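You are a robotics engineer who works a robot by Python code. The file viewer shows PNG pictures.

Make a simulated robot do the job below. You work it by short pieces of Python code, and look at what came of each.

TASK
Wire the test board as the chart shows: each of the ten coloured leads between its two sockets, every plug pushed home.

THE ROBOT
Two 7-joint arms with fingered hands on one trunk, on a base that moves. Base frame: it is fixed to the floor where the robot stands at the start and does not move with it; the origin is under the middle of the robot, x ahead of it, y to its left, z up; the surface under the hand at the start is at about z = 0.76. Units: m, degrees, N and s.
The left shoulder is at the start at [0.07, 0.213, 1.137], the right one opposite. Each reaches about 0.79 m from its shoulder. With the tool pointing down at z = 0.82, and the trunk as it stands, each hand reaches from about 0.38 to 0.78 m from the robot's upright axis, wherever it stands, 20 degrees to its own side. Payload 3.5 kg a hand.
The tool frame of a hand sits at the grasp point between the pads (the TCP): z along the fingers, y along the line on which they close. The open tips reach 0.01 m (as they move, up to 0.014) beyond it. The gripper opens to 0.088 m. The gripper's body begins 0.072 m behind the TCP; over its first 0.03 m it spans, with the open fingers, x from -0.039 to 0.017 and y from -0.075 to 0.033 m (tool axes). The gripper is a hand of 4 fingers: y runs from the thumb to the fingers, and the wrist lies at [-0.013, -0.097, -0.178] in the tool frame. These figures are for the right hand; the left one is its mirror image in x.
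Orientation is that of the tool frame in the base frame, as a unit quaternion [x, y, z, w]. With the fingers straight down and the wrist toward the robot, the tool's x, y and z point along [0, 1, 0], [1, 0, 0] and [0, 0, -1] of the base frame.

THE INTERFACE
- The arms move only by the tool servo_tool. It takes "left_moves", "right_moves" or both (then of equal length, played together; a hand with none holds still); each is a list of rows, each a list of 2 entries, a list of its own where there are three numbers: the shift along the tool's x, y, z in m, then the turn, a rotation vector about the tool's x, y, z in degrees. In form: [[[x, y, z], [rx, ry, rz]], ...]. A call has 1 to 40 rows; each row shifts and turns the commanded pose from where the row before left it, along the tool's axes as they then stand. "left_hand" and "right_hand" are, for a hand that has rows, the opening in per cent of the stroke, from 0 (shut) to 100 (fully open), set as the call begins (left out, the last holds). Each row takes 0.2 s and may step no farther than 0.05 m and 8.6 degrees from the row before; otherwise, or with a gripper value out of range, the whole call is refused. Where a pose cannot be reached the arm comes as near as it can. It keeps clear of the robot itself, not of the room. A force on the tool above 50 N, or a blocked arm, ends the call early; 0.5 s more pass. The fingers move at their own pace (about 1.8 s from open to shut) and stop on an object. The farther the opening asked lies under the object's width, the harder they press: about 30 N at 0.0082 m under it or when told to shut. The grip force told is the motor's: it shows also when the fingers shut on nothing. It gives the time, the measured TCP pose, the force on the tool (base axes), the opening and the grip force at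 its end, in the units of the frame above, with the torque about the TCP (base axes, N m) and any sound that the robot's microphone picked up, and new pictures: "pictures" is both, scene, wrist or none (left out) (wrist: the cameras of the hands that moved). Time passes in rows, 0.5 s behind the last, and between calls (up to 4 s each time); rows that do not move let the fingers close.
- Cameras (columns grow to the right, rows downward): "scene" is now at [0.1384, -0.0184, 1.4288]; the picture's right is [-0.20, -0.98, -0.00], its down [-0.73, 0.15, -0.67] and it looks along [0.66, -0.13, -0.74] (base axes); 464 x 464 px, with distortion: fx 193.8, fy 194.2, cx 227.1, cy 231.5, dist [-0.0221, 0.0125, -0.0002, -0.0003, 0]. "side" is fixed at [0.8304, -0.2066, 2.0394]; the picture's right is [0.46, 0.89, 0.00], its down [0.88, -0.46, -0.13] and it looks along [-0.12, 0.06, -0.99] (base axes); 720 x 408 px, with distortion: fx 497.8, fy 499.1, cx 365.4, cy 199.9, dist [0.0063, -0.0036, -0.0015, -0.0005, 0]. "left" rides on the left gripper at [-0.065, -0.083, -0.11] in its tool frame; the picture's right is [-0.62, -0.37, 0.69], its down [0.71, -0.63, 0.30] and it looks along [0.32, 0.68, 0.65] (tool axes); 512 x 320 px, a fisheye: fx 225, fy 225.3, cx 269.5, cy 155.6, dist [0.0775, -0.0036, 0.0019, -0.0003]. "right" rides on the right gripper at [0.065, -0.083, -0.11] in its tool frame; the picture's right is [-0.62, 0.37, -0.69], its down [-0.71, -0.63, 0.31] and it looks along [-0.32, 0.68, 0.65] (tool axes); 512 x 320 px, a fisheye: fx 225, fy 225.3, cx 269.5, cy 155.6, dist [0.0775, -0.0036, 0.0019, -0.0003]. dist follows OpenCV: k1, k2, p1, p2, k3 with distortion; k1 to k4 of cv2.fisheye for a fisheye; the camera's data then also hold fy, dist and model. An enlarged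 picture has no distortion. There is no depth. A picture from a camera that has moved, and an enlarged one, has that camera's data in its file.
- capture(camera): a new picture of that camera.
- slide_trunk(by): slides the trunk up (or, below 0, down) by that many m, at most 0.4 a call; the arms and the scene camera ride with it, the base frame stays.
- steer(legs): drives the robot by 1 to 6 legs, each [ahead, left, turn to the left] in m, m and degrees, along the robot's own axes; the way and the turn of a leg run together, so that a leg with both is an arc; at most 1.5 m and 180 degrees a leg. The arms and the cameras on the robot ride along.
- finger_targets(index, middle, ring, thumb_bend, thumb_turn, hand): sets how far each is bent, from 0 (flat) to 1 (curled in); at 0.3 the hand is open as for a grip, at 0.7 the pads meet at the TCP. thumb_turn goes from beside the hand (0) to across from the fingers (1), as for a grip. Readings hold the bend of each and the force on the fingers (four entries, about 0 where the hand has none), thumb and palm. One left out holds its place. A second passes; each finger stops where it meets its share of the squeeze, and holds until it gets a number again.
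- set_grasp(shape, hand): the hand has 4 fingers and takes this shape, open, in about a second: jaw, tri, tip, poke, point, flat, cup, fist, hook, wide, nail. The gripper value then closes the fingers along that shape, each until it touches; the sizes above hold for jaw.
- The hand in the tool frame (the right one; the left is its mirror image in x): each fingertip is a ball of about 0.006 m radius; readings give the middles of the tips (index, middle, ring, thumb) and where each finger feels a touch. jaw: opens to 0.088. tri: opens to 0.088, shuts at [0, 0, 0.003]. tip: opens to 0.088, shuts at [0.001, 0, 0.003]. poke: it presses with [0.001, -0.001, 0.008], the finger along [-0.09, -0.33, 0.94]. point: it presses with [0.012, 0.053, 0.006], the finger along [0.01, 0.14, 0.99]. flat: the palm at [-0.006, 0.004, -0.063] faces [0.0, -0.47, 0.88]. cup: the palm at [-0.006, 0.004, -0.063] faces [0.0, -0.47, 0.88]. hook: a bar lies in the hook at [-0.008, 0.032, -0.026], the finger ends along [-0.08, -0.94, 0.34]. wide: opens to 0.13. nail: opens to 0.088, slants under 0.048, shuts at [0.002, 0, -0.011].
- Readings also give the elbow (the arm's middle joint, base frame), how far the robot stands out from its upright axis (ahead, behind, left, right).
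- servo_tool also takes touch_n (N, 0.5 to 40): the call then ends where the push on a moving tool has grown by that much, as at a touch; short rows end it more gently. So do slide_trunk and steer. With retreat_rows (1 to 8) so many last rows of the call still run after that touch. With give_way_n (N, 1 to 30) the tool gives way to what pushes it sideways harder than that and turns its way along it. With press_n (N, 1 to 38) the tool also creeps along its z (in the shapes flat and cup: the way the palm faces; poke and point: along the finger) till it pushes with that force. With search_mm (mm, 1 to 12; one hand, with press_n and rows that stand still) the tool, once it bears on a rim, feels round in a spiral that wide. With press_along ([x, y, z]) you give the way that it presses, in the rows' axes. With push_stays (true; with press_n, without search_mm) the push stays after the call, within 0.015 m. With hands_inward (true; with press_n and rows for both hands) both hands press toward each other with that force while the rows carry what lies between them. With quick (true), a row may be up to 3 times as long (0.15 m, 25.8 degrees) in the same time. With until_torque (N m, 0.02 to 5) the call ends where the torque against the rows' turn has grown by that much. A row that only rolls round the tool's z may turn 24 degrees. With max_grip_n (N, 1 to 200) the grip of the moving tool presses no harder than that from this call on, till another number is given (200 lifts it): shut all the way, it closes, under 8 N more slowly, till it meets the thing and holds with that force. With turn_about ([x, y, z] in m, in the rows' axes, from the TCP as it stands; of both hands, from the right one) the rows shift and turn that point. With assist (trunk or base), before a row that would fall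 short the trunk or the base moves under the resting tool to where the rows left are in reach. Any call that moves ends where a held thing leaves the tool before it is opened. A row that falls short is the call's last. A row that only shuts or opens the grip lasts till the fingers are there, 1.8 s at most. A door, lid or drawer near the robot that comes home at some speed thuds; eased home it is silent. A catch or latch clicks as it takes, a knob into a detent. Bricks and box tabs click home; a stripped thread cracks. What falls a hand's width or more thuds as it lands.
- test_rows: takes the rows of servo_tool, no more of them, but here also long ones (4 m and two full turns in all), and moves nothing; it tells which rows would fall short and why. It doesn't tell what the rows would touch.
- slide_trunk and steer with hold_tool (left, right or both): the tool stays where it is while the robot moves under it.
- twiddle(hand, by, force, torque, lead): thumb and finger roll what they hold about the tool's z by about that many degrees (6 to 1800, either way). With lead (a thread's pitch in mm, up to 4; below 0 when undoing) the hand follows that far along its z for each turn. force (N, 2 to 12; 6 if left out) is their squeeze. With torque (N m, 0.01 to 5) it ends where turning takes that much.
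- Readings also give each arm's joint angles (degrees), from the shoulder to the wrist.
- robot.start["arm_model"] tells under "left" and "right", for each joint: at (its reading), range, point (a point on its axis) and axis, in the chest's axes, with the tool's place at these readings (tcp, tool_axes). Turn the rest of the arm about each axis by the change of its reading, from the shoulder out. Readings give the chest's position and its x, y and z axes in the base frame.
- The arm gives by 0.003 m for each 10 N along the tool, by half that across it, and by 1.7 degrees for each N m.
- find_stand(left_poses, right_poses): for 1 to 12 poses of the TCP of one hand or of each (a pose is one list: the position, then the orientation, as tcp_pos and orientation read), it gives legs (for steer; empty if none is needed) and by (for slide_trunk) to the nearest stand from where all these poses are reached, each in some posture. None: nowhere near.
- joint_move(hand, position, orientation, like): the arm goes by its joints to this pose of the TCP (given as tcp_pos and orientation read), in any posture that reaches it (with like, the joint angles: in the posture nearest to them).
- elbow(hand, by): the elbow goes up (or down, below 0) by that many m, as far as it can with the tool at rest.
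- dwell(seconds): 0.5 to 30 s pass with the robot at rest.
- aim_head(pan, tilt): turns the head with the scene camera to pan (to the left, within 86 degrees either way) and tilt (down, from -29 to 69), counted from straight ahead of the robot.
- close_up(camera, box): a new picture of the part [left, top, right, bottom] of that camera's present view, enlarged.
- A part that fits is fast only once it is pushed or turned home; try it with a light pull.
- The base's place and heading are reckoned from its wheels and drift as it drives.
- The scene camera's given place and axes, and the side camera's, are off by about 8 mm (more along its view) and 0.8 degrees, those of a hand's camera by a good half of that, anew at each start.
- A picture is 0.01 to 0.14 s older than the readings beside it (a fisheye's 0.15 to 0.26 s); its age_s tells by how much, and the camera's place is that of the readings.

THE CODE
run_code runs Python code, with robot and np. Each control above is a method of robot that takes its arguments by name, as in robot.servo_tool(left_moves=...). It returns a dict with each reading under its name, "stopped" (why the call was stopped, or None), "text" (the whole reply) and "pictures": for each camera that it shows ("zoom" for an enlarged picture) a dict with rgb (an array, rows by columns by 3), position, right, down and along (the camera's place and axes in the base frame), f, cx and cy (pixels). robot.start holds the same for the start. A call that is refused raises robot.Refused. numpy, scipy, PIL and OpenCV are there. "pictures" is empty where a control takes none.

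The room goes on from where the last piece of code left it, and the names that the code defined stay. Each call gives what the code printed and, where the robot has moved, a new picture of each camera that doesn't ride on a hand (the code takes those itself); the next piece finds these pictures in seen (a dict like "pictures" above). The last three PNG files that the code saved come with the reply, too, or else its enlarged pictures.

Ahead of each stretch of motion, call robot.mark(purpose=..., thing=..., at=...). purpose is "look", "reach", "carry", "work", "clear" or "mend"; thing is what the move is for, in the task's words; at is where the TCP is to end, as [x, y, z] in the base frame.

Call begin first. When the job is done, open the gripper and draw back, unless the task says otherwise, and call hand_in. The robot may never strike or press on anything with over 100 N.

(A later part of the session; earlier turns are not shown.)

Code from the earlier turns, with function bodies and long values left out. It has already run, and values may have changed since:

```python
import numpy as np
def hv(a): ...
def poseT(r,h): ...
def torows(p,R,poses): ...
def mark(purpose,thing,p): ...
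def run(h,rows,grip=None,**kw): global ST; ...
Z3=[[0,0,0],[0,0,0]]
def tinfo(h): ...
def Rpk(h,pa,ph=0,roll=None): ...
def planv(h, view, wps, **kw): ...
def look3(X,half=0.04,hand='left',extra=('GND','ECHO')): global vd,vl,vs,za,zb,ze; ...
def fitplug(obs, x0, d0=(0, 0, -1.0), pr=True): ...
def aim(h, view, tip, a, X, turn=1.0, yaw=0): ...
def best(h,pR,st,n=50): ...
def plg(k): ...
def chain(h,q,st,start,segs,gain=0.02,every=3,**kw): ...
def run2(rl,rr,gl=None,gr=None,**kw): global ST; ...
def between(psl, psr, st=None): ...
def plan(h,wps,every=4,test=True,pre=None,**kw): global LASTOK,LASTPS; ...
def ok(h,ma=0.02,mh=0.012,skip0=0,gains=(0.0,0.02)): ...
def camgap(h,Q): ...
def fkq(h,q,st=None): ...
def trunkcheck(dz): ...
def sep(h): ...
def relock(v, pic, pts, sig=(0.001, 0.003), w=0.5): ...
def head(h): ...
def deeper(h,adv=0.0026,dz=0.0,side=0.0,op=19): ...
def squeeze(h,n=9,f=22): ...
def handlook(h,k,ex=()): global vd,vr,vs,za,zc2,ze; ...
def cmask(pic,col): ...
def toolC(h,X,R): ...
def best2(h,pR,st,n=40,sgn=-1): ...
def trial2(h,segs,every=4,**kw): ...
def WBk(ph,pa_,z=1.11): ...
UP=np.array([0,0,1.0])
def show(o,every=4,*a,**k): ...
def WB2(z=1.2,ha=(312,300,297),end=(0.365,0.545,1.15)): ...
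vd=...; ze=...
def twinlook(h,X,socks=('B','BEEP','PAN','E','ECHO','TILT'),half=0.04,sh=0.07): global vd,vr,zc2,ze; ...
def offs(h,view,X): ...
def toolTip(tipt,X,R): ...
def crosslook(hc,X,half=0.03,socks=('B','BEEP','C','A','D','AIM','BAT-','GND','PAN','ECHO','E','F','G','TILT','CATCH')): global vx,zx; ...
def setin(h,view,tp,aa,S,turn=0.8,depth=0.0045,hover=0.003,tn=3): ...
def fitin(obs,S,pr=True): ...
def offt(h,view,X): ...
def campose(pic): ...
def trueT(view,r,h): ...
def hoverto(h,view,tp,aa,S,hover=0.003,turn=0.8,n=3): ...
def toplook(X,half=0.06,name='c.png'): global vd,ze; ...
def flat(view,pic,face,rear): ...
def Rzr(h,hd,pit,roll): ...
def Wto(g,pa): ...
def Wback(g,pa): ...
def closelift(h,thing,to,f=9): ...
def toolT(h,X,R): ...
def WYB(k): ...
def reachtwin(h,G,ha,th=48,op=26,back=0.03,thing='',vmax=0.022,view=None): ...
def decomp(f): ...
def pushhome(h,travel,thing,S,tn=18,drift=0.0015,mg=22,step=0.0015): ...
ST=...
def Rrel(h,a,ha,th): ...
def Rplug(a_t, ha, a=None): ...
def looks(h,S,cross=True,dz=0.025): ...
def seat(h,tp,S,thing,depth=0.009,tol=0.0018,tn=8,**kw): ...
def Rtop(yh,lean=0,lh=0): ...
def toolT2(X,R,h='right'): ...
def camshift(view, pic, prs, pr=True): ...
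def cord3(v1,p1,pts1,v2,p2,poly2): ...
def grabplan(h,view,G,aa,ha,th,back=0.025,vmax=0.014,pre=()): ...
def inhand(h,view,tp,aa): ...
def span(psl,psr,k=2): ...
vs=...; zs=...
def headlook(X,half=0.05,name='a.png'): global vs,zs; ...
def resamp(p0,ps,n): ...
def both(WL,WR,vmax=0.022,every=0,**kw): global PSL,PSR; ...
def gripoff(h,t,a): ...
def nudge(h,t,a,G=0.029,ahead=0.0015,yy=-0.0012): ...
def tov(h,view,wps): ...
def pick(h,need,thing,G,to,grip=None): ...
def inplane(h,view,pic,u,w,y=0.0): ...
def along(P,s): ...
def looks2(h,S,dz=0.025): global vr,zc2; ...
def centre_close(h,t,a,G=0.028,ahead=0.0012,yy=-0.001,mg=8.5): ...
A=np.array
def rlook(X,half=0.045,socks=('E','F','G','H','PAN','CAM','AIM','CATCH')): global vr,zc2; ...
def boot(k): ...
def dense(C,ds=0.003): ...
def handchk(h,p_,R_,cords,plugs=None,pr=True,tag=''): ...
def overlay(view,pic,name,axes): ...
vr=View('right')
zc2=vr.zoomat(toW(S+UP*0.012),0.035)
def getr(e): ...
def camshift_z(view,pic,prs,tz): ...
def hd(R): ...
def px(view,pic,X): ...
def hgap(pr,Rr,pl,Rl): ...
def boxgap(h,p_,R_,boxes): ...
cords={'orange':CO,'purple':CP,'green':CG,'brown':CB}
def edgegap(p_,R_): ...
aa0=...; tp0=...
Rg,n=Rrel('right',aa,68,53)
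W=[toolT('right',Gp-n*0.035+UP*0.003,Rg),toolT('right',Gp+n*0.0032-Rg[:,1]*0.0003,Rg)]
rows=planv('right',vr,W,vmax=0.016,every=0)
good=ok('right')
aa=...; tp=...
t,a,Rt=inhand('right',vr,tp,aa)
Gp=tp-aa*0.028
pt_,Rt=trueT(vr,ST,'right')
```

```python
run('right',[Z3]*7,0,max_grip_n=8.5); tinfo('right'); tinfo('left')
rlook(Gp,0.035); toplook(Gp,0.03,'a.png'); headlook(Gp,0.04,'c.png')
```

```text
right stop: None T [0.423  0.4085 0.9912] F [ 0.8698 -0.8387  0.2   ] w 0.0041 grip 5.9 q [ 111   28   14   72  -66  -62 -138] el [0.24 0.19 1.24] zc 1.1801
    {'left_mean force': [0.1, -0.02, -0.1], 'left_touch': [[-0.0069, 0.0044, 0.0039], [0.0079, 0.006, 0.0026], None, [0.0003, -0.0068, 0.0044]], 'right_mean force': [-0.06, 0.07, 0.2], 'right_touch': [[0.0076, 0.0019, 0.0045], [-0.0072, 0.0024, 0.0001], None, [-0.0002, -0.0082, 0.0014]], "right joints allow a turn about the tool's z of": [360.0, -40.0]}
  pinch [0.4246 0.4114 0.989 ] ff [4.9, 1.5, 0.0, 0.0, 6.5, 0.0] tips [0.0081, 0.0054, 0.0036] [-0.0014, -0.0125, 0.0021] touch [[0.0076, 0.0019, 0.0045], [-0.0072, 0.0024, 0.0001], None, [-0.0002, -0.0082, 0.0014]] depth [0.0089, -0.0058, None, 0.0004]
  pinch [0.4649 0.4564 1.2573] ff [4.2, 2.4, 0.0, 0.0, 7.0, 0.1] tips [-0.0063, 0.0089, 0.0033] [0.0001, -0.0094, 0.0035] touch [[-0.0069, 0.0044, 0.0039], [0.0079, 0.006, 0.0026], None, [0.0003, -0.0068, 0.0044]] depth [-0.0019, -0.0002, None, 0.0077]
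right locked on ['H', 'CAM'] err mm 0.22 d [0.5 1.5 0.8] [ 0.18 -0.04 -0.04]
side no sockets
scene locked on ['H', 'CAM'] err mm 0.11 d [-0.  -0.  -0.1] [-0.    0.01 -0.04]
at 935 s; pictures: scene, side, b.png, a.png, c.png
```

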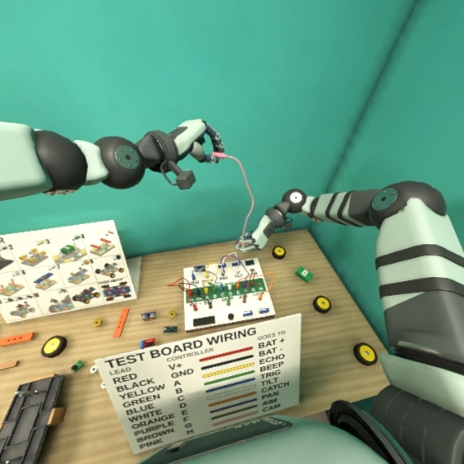

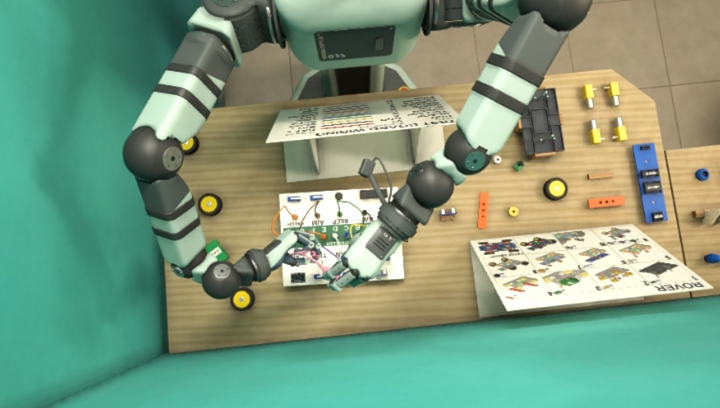

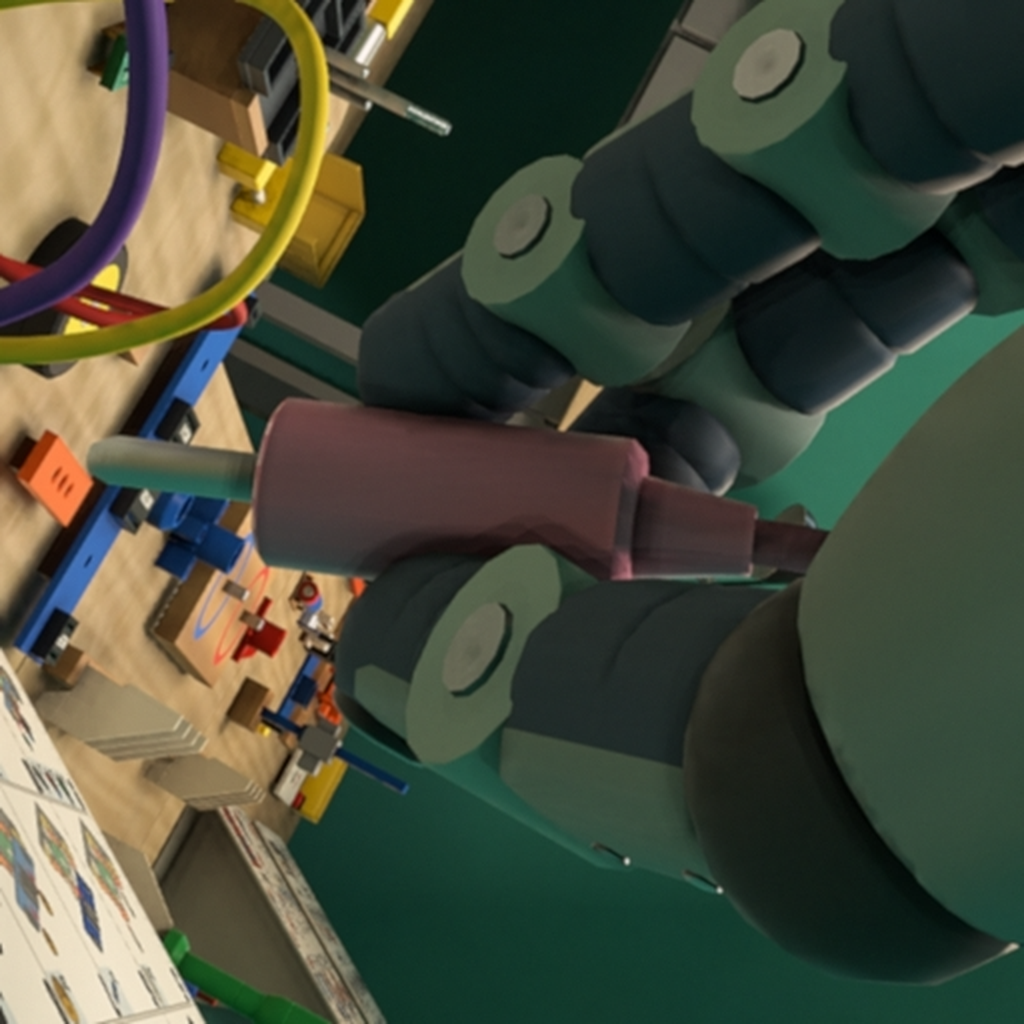

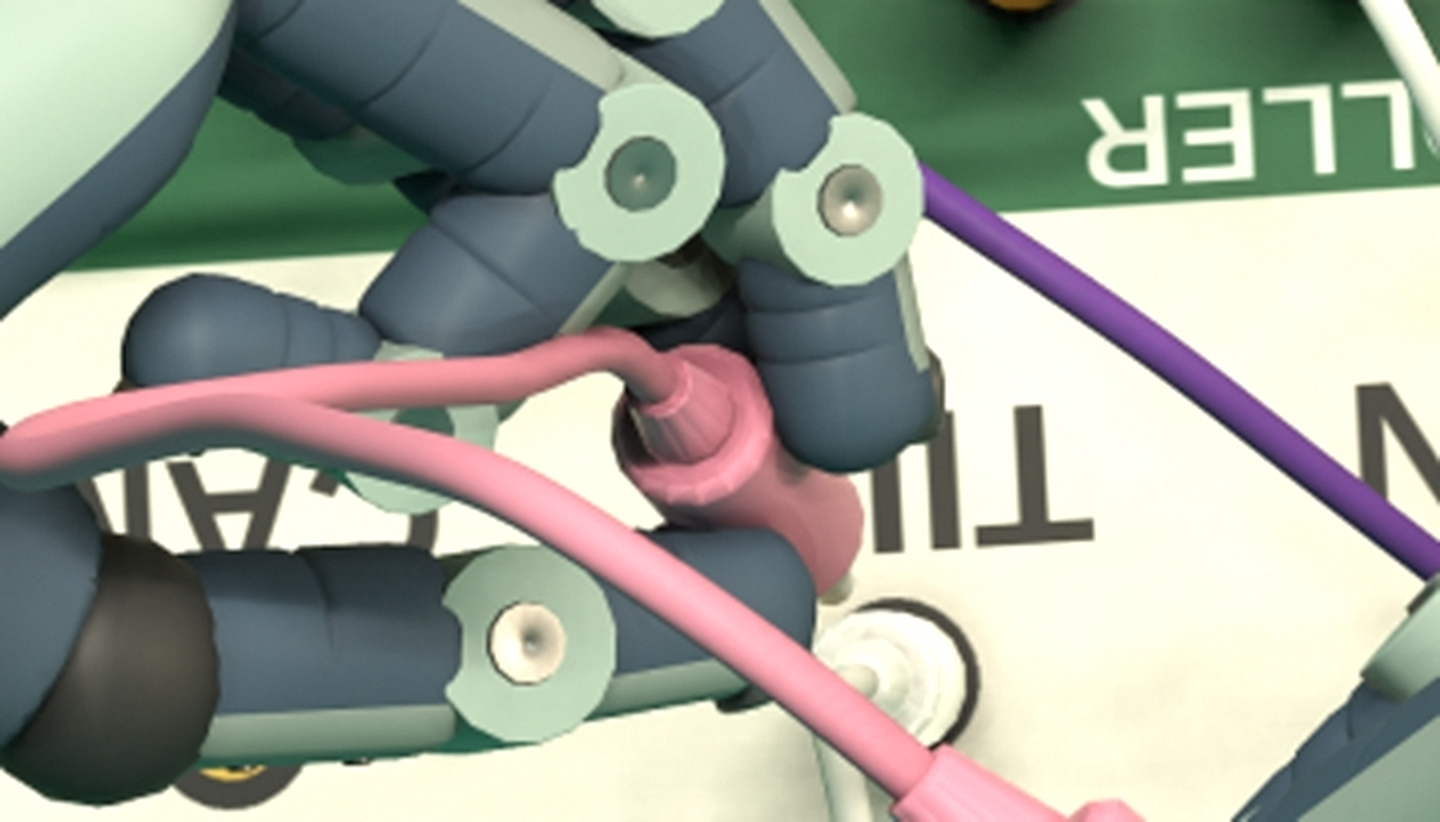

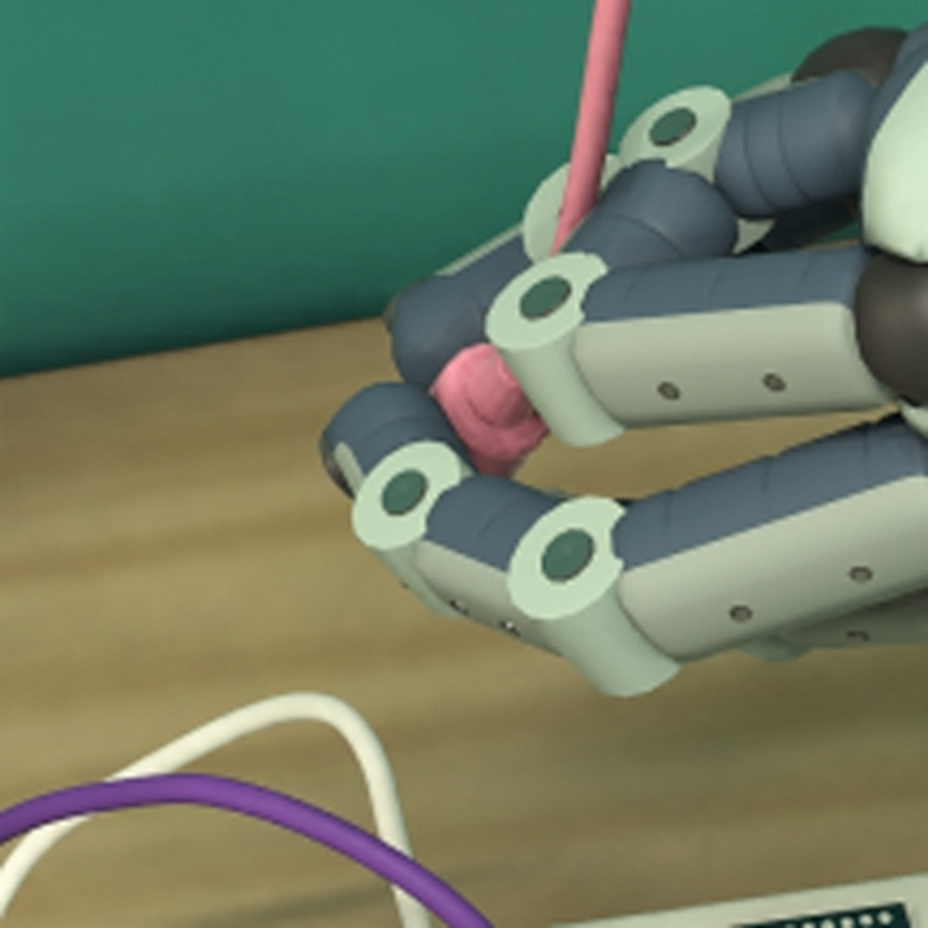

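```python
tp2,aa2=fitplug([(vr,zc2,'tip',89,461),(vr,zc2,'face',277,483),(vr,zc2,'rear',628,520),(vr,zc2,'boot',752,540),(vd,ze,'boot',668-12,388),(vd,ze,'rear',693-12,423),(vd,ze,'tip',842-12,596)],tp)
t2,a2,Rt=inhand('right',vr,tp2,aa2); gripoff('right',t2,a2)
for i in (0,1,3):
    c=A(ST['right_fingertips'][i]); d=c-t2; s=-(d@a2); e=d+a2*s
    print(i,'along %.1f'%(s*1000),'radial',np.round(e*1000,1),'%.1f'%(1000*np.linalg.norm(e)))
```

```text
plug tip [0.4345 0.411  0.9632] dir [ 0.323  0.15  -0.934] tilt 20.9 heading 25 max res mm 0.63
in tool [ 0.0205 -0.0088  0.0203] [ 0.6326 -0.2162  0.7437] th 42.0
along 28.0 mm; tripod is ahead of the axis by 5.3, toward the fingers by 2.4
0 along 23.3 radial [2.4 9.1 0.7] 9.5
1 along 34.2 radial [-6.7  7.   7.8] 12.4
3 along 26.6 radial [-5.1 -9.5  1.6] 10.9
at 935 s; pictures: none, as the robot has not moved
```

```python
mark('mend','pink plug (twin)',Gp)
p,R=poseT(ST,'right')
n_=hv(68)
rows=torows(p,R,[(p,R),(p,R),(p-n_*0.0008,R),(p-n_*0.0016,R)])
run('right',rows+[Z3]*3,28); tinfo('right')
```

```text
right stop: None T [0.4228 0.4068 0.9913] F [-0.1298  0.0562  0.1   ] w 0.0251 grip 0.0 q [ 111   28   14   72  -66  -62 -138] el [0.24 0.19 1.25] zc 1.1801
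    {'left_mean force': [0.29, -0.26, -0.19], 'left_touch': [[-0.0069, 0.0048, 0.0039], [0.0078, 0.0061, 0.0028], None, [0.0006, -0.0062, 0.0038]], 'right_mean force': [0.25, -0.25, -0.15], "right joints allow a turn about the tool's z of": [360.0, -40.0]}
  pinch [0.4243 0.4097 0.9891] ff [0.0, 0.0, 0.0, 0.1, 0.0, 0.0] tips [0.0071, 0.0189, 0.0025] [0.0009, -0.0187, 0.0029] touch None depth None
at 937 s; pictures: scene, side
```

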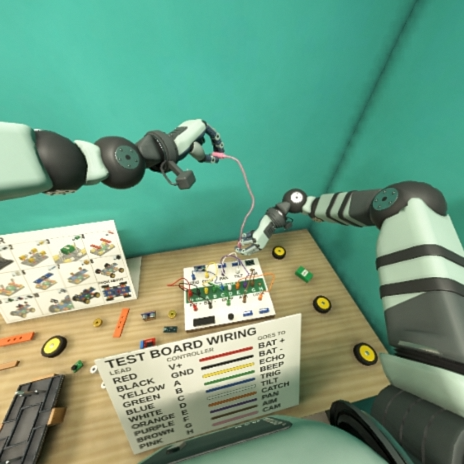

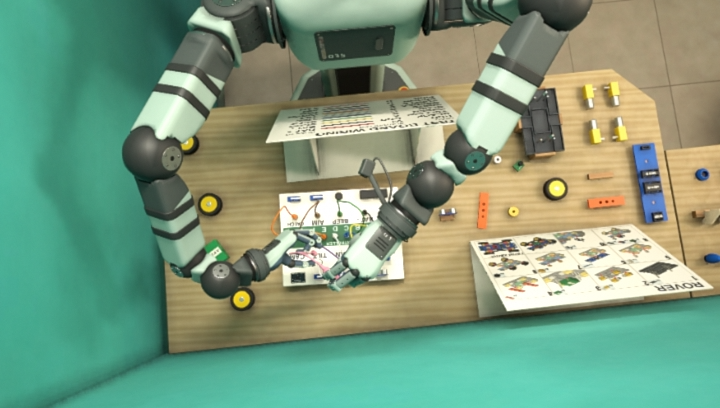

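```python
rlook(Gp,0.035); toplook(Gp,0.03,'a.png'); headlook(Gp,0.04,'c.png')
pt_,Rt=trueT(vr,ST,'right')
for i in (0,1,3): print(i,px(vd,ze,pt_+Rt@A(ST['right_fingertips'][i])))
```

```text
right locked on ['H', 'CAM'] err mm 0.14 d [0.7 0.8 0.4] [ 0.1  -0.06 -0.05]
side no sockets
scene locked on ['H', 'CAM'] err mm 0.11 d [-0. -0. -0.] [-0.01  0.01 -0.04]
0 [799.5 181.8]
1 [909.3 229.1]
3 [687.4 699.9]
at 937 s; pictures: b.png, a.png, c.png
```

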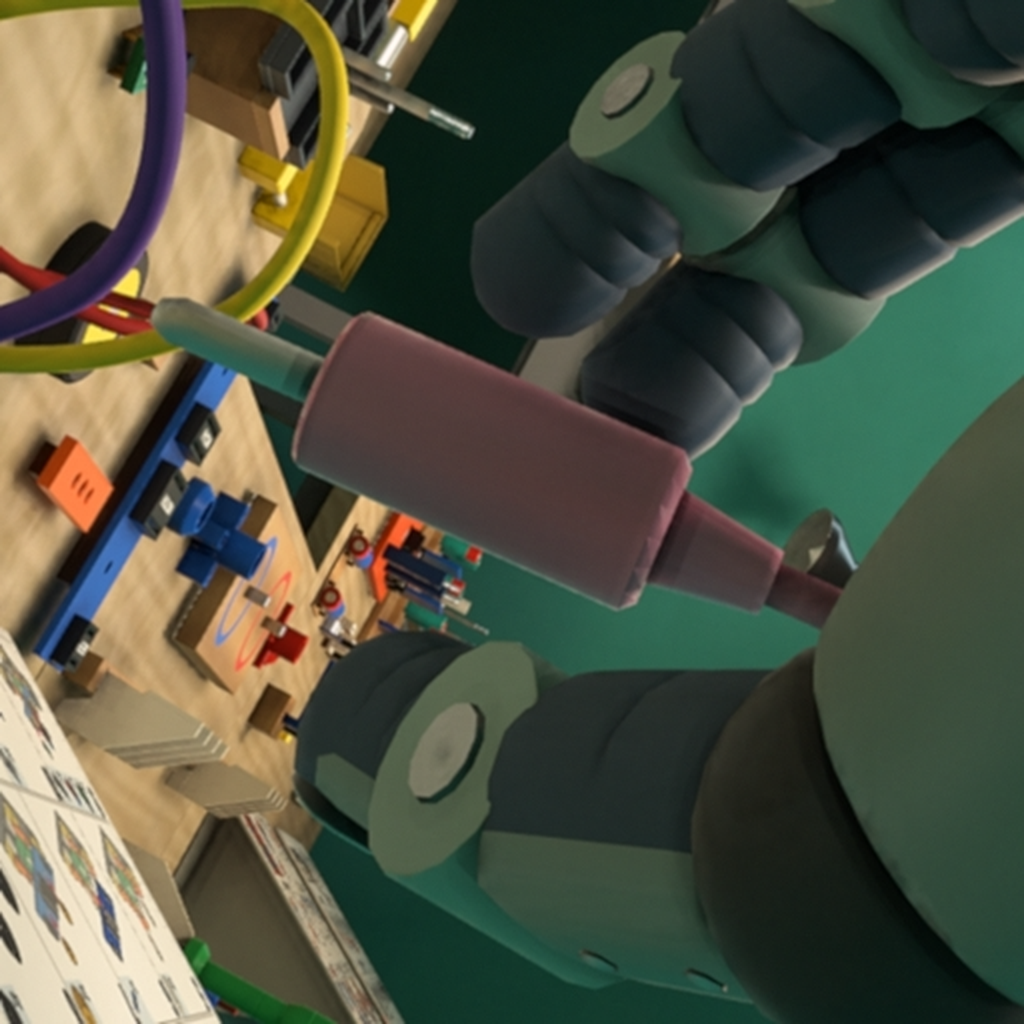

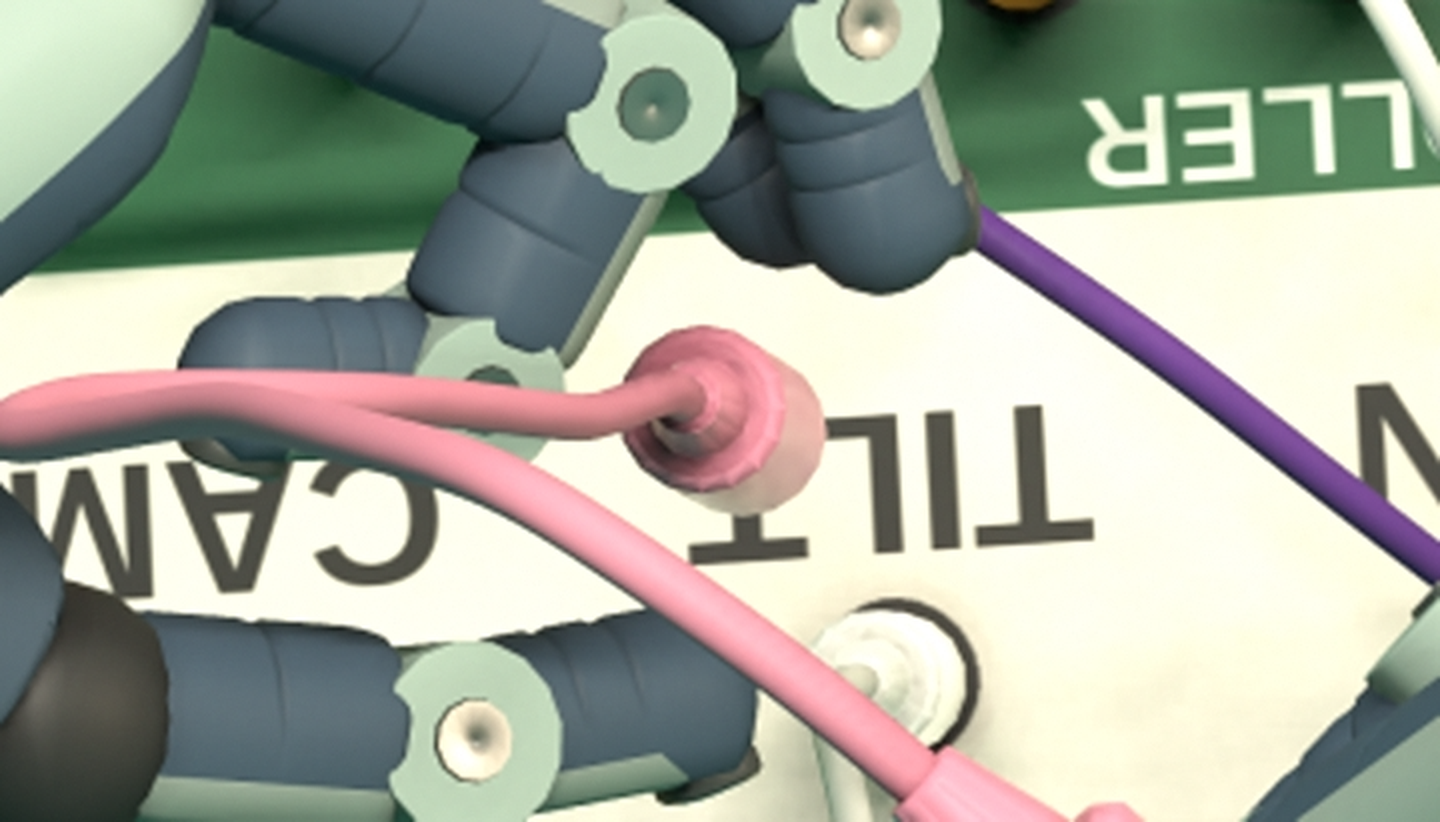

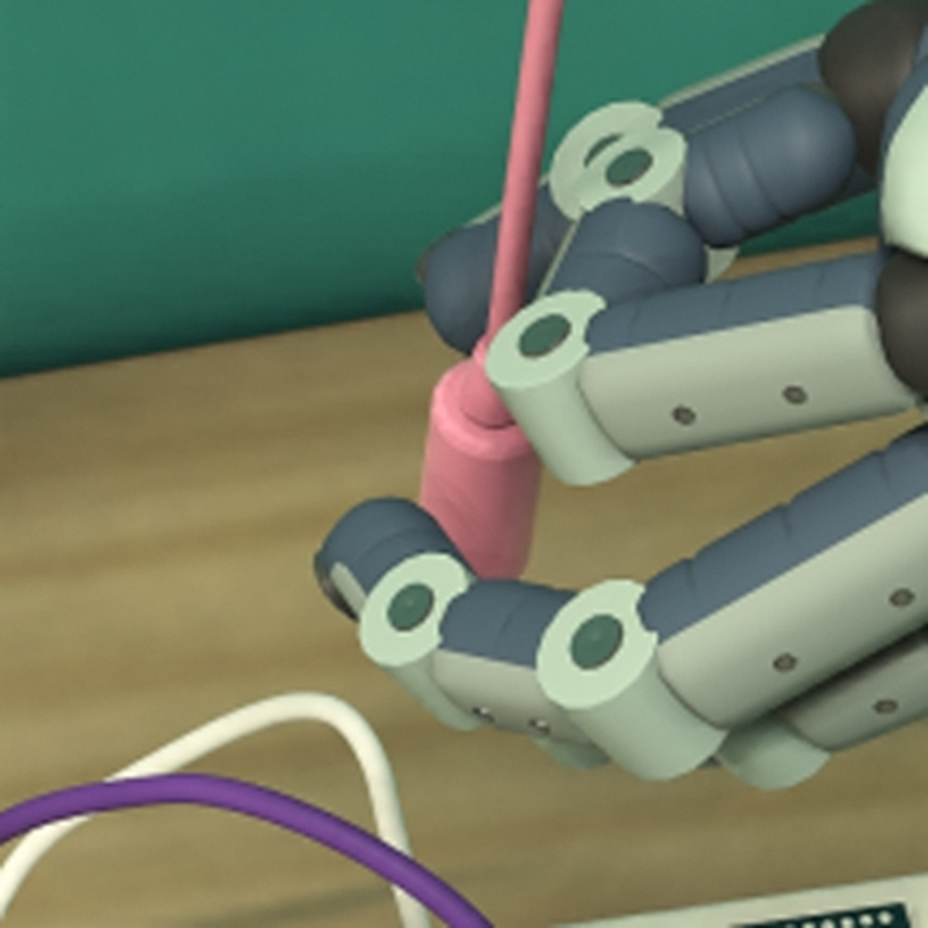

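```python
obs=[(vs,zs,'boot',499,349),(vs,zs,'rear',490,412),(vr,zc2,'tip',153,314),(vr,zc2,'face',331,388),(vr,zc2,'rear',658,530),(vr,zc2,'boot',774,580)]
tp,aa=fitplug(obs,tp); t,a,Rt=inhand('right',vr,tp,aa); gripoff('right',t,a)
tp,aa=fitplug(obs[2:]+[(vd,ze,'rear',703+15,408+4),(vd,ze,'face',742+15,433+4)],tp); t,a,Rt=inhand('right',vr,tp,aa); gripoff('right',t,a)
tp,aa=fitplug(obs+[(vd,ze,'rear',703+15,408+4),(vd,ze,'face',742+15,433+4)],tp); t,a,Rt=inhand('right',vr,tp,aa); gripoff('right',t,a)
```

```text
plug tip [0.4238 0.4051 0.962 ] dir [ 0.071 -0.024 -0.997] tilt 4.3 heading -19 max res mm 0.92
in tool [ 0.0263 -0.0006  0.0146] [ 0.8243 -0.0451  0.5644] th 55.6
along 28.6 mm; tripod is ahead of the axis by 5.6, toward the fingers by -1.0
plug tip [0.4236 0.4077 0.9617] dir [ 0.071  0.002 -0.997] tilt 4.1 heading 2 max res mm 0.88
in tool [0.0252 0.0006 0.0167] [ 0.8105 -0.0352  0.5847] th 54.2
along 28.8 mm; tripod is ahead of the axis by 3.9, toward the fingers by -1.9
plug tip [0.4234 0.4082 0.9617] dir [ 0.057  0.039 -0.998] tilt 4.0 heading 34 max res mm 1.06
in tool [0.0249 0.001  0.017 ] [ 0.7936 -0.0086  0.6084] th 52.5
along 28.7 mm; tripod is ahead of the axis by 4.4, toward the fingers by -1.5
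at 937 s; pictures: none, as the robot has not moved
```

```python
p0,R0=poseT(ST,'right')
rows=nudge('right',t,a,0.028,0.0026,-0.0008)
run('right',rows+[Z3],28)
p1,R1=poseT(ST,'right'); t2=t-R0.T@(p1-p0); s_,f_,y_=gripoff('right',t2,a)
if 0.0018<f_<0.0034:
    run('right',[Z3]*7,0,max_grip_n=8.5); tinfo('right'); tinfo('left')
rlook(Gp,0.035); toplook(Gp,0.03,'a.png'); headlook(Gp,0.04,'c.png')
```

```text
along 28.7 mm; tripod is ahead of the axis by 4.4, toward the fingers by -1.5
right stop: None T [0.4208 0.4047 0.9909] F [-1.4102  0.3021  0.9   ] w 0.0251 grip 0.1 q [ 111   28   14   73  -66  -62 -139] el [0.24 0.19 1.25] zc 1.1801
    {'left_touch': [[-0.007, 0.0044, 0.0045], [0.0081, 0.006, 0.0024], None, [-0.0001, -0.0066, 0.0034]], "right joints allow a turn about the tool's z of": [360.0, -40.0]}
along 28.5 mm; tripod is ahead of the axis by 1.7, toward the fingers by -0.5
right locked on ['CAM'] err mm 0.33 d [1.3 1.2 0.6] [ 0.14 -0.12 -0.04]
side no sockets
scene locked on ['H', 'CAM'] err mm 0.11 d [-0. -0. -0.] [-0.01  0.01 -0.04]
at 938 s; pictures: scene, side, b.png, a.png, c.png
```

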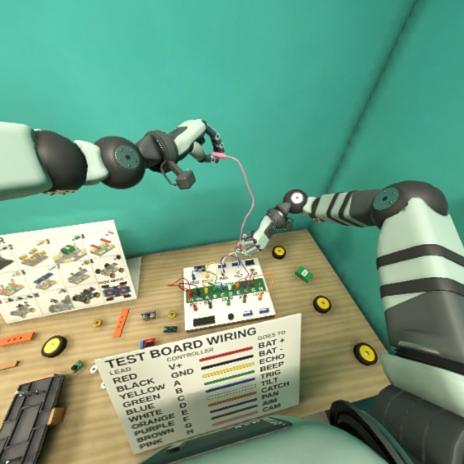

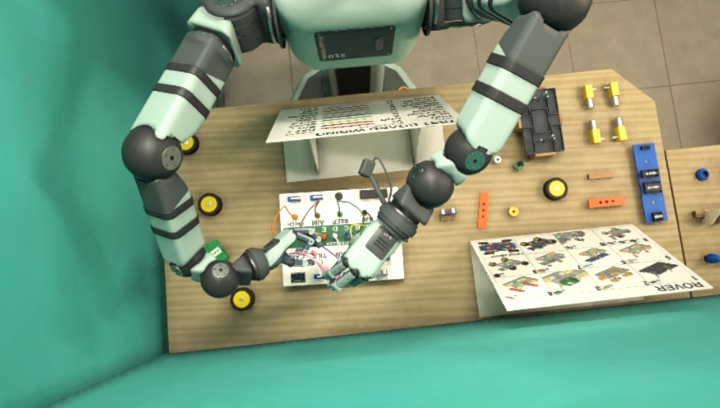

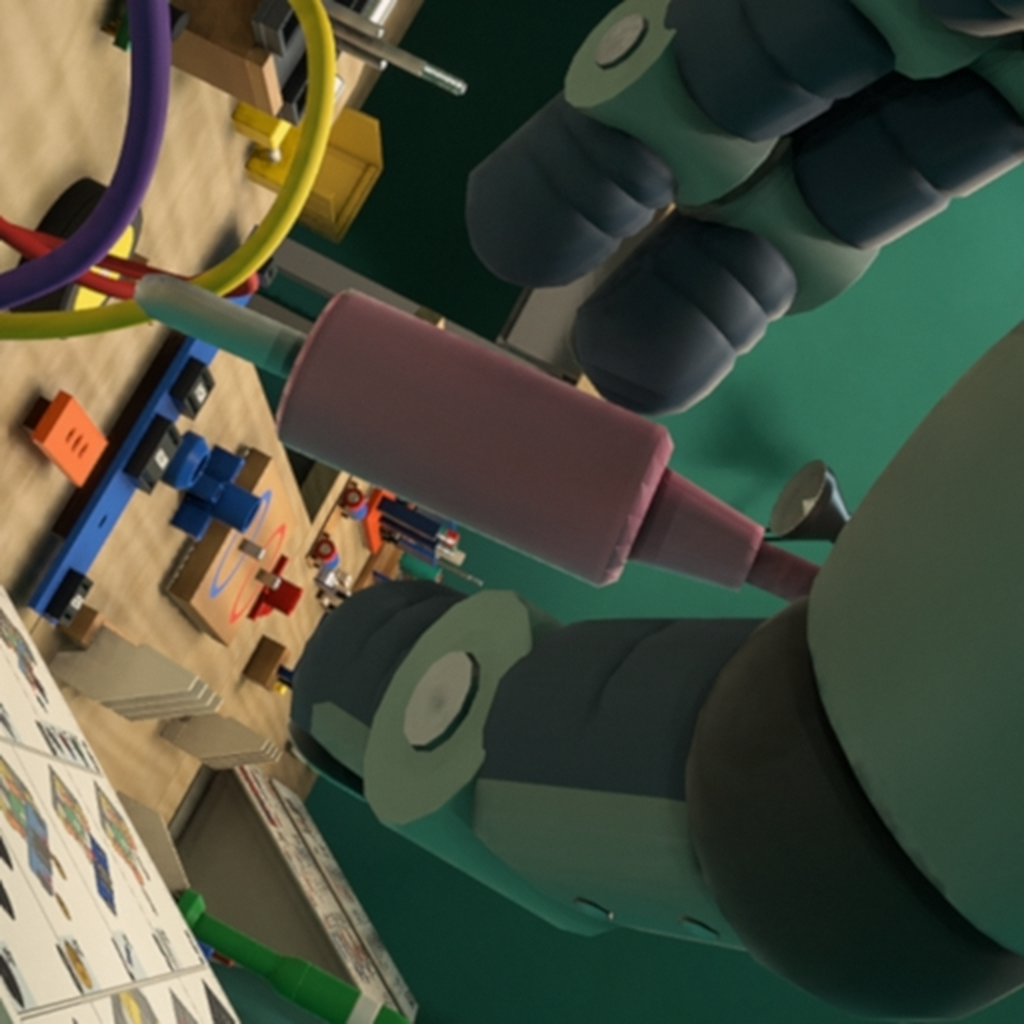

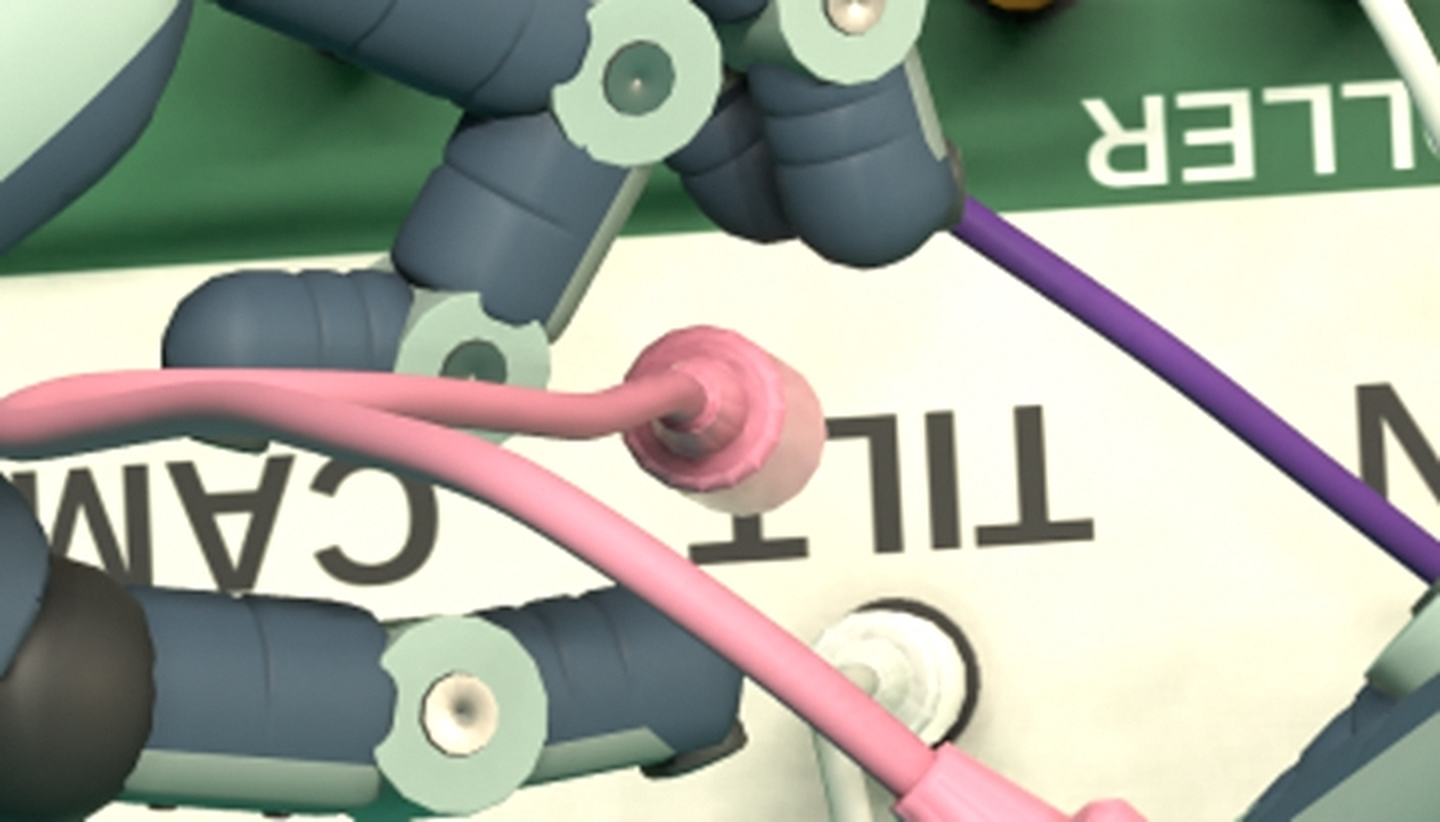

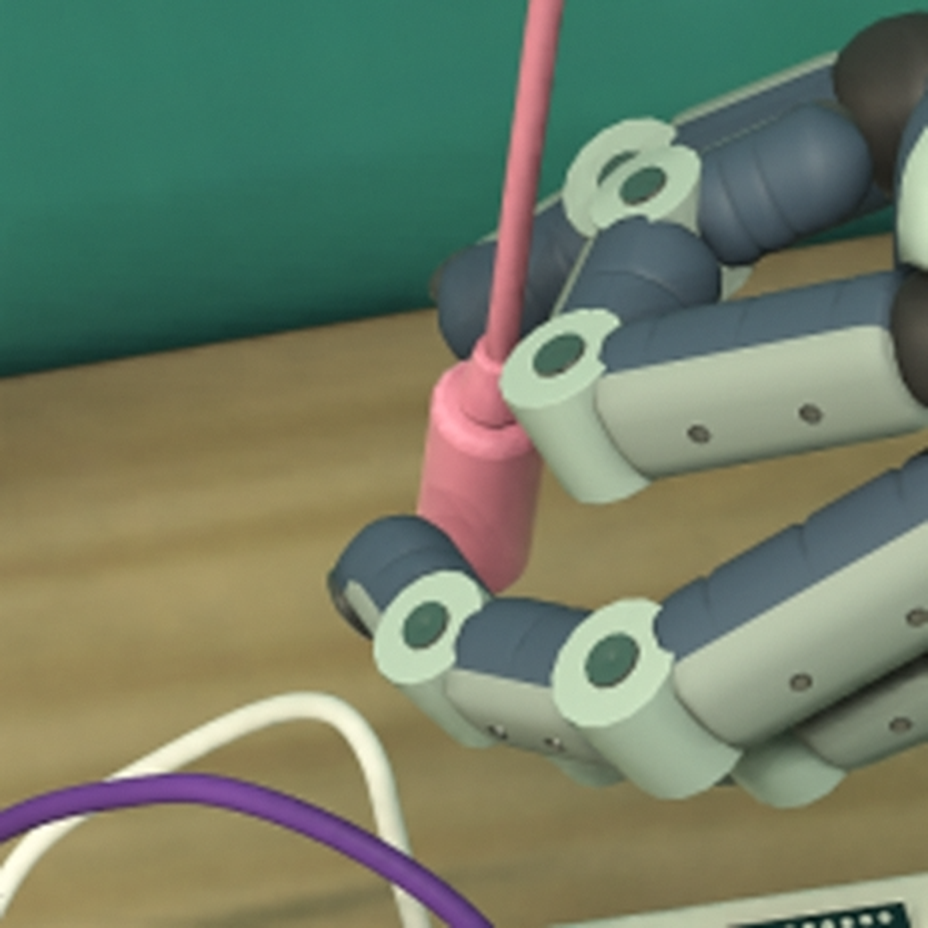

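```python
run('right',[Z3]*7,0,max_grip_n=8.5); tinfo('right'); tinfo('left')
rlook(Gp,0.035); toplook(Gp,0.03,'a.png'); headlook(Gp,0.04,'c.png')
```

```text
right stop: None T [0.4209 0.4047 0.9909] F [ 0.4281  0.277  -0.5   ] w 0.0055 grip 8.6 q [ 111   28   14   73  -66  -62 -139] el [0.24 0.19 1.25] zc 1.1801
    {'left_mean force': [-0.05, -0.01, -0.15], 'left_touch': [[-0.0067, 0.0045, 0.0042], [0.0082, 0.0058, 0.0031], None, [0.0004, -0.0061, 0.0044]], 'right_mean force': [0.01, -0.02, -0.04], 'right_touch': [[0.0061, 0.0055, 0.0045], [-0.0048, 0.0031, 0.0026], None, [-0.001, -0.007, 0.0021]], "right joints allow a turn about the tool's z of": [360.0, -40.0]}
  pinch [0.4225 0.4076 0.9887] ff [3.4, 4.1, 0.0, 0.1, 7.6, 0.1] tips [0.008, 0.0081, 0.0028] [-0.0005, -0.011, 0.0017] touch [[0.0061, 0.0055, 0.0045], [-0.0048, 0.0031, 0.0026], None, [-0.001, -0.007, 0.0021]] depth [0.0077, -0.0024, None, 0.0001]
  pinch [0.4649 0.456  1.2582] ff [3.6, 2.8, 0.0, 0.0, 6.5, 0.0] tips [-0.0063, 0.0089, 0.0033] [0.0001, -0.0094, 0.0035] touch [[-0.0067, 0.0045, 0.0042], [0.0082, 0.0058, 0.0031], None, [0.0004, -0.0061, 0.0044]] depth [-0.0017, 0.0003, None, 0.0073]
right locked on ['CAM'] err mm 0.31 d [1.4 0.8 0.4] [ 0.1  -0.14 -0.04]
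side no sockets
scene locked on ['H', 'CAM'] err mm 0.11 d [-0. -0. -0.] [-0.    0.01 -0.04]
at 940 s; pictures: scene, side, b.png, a.png, c.png
```

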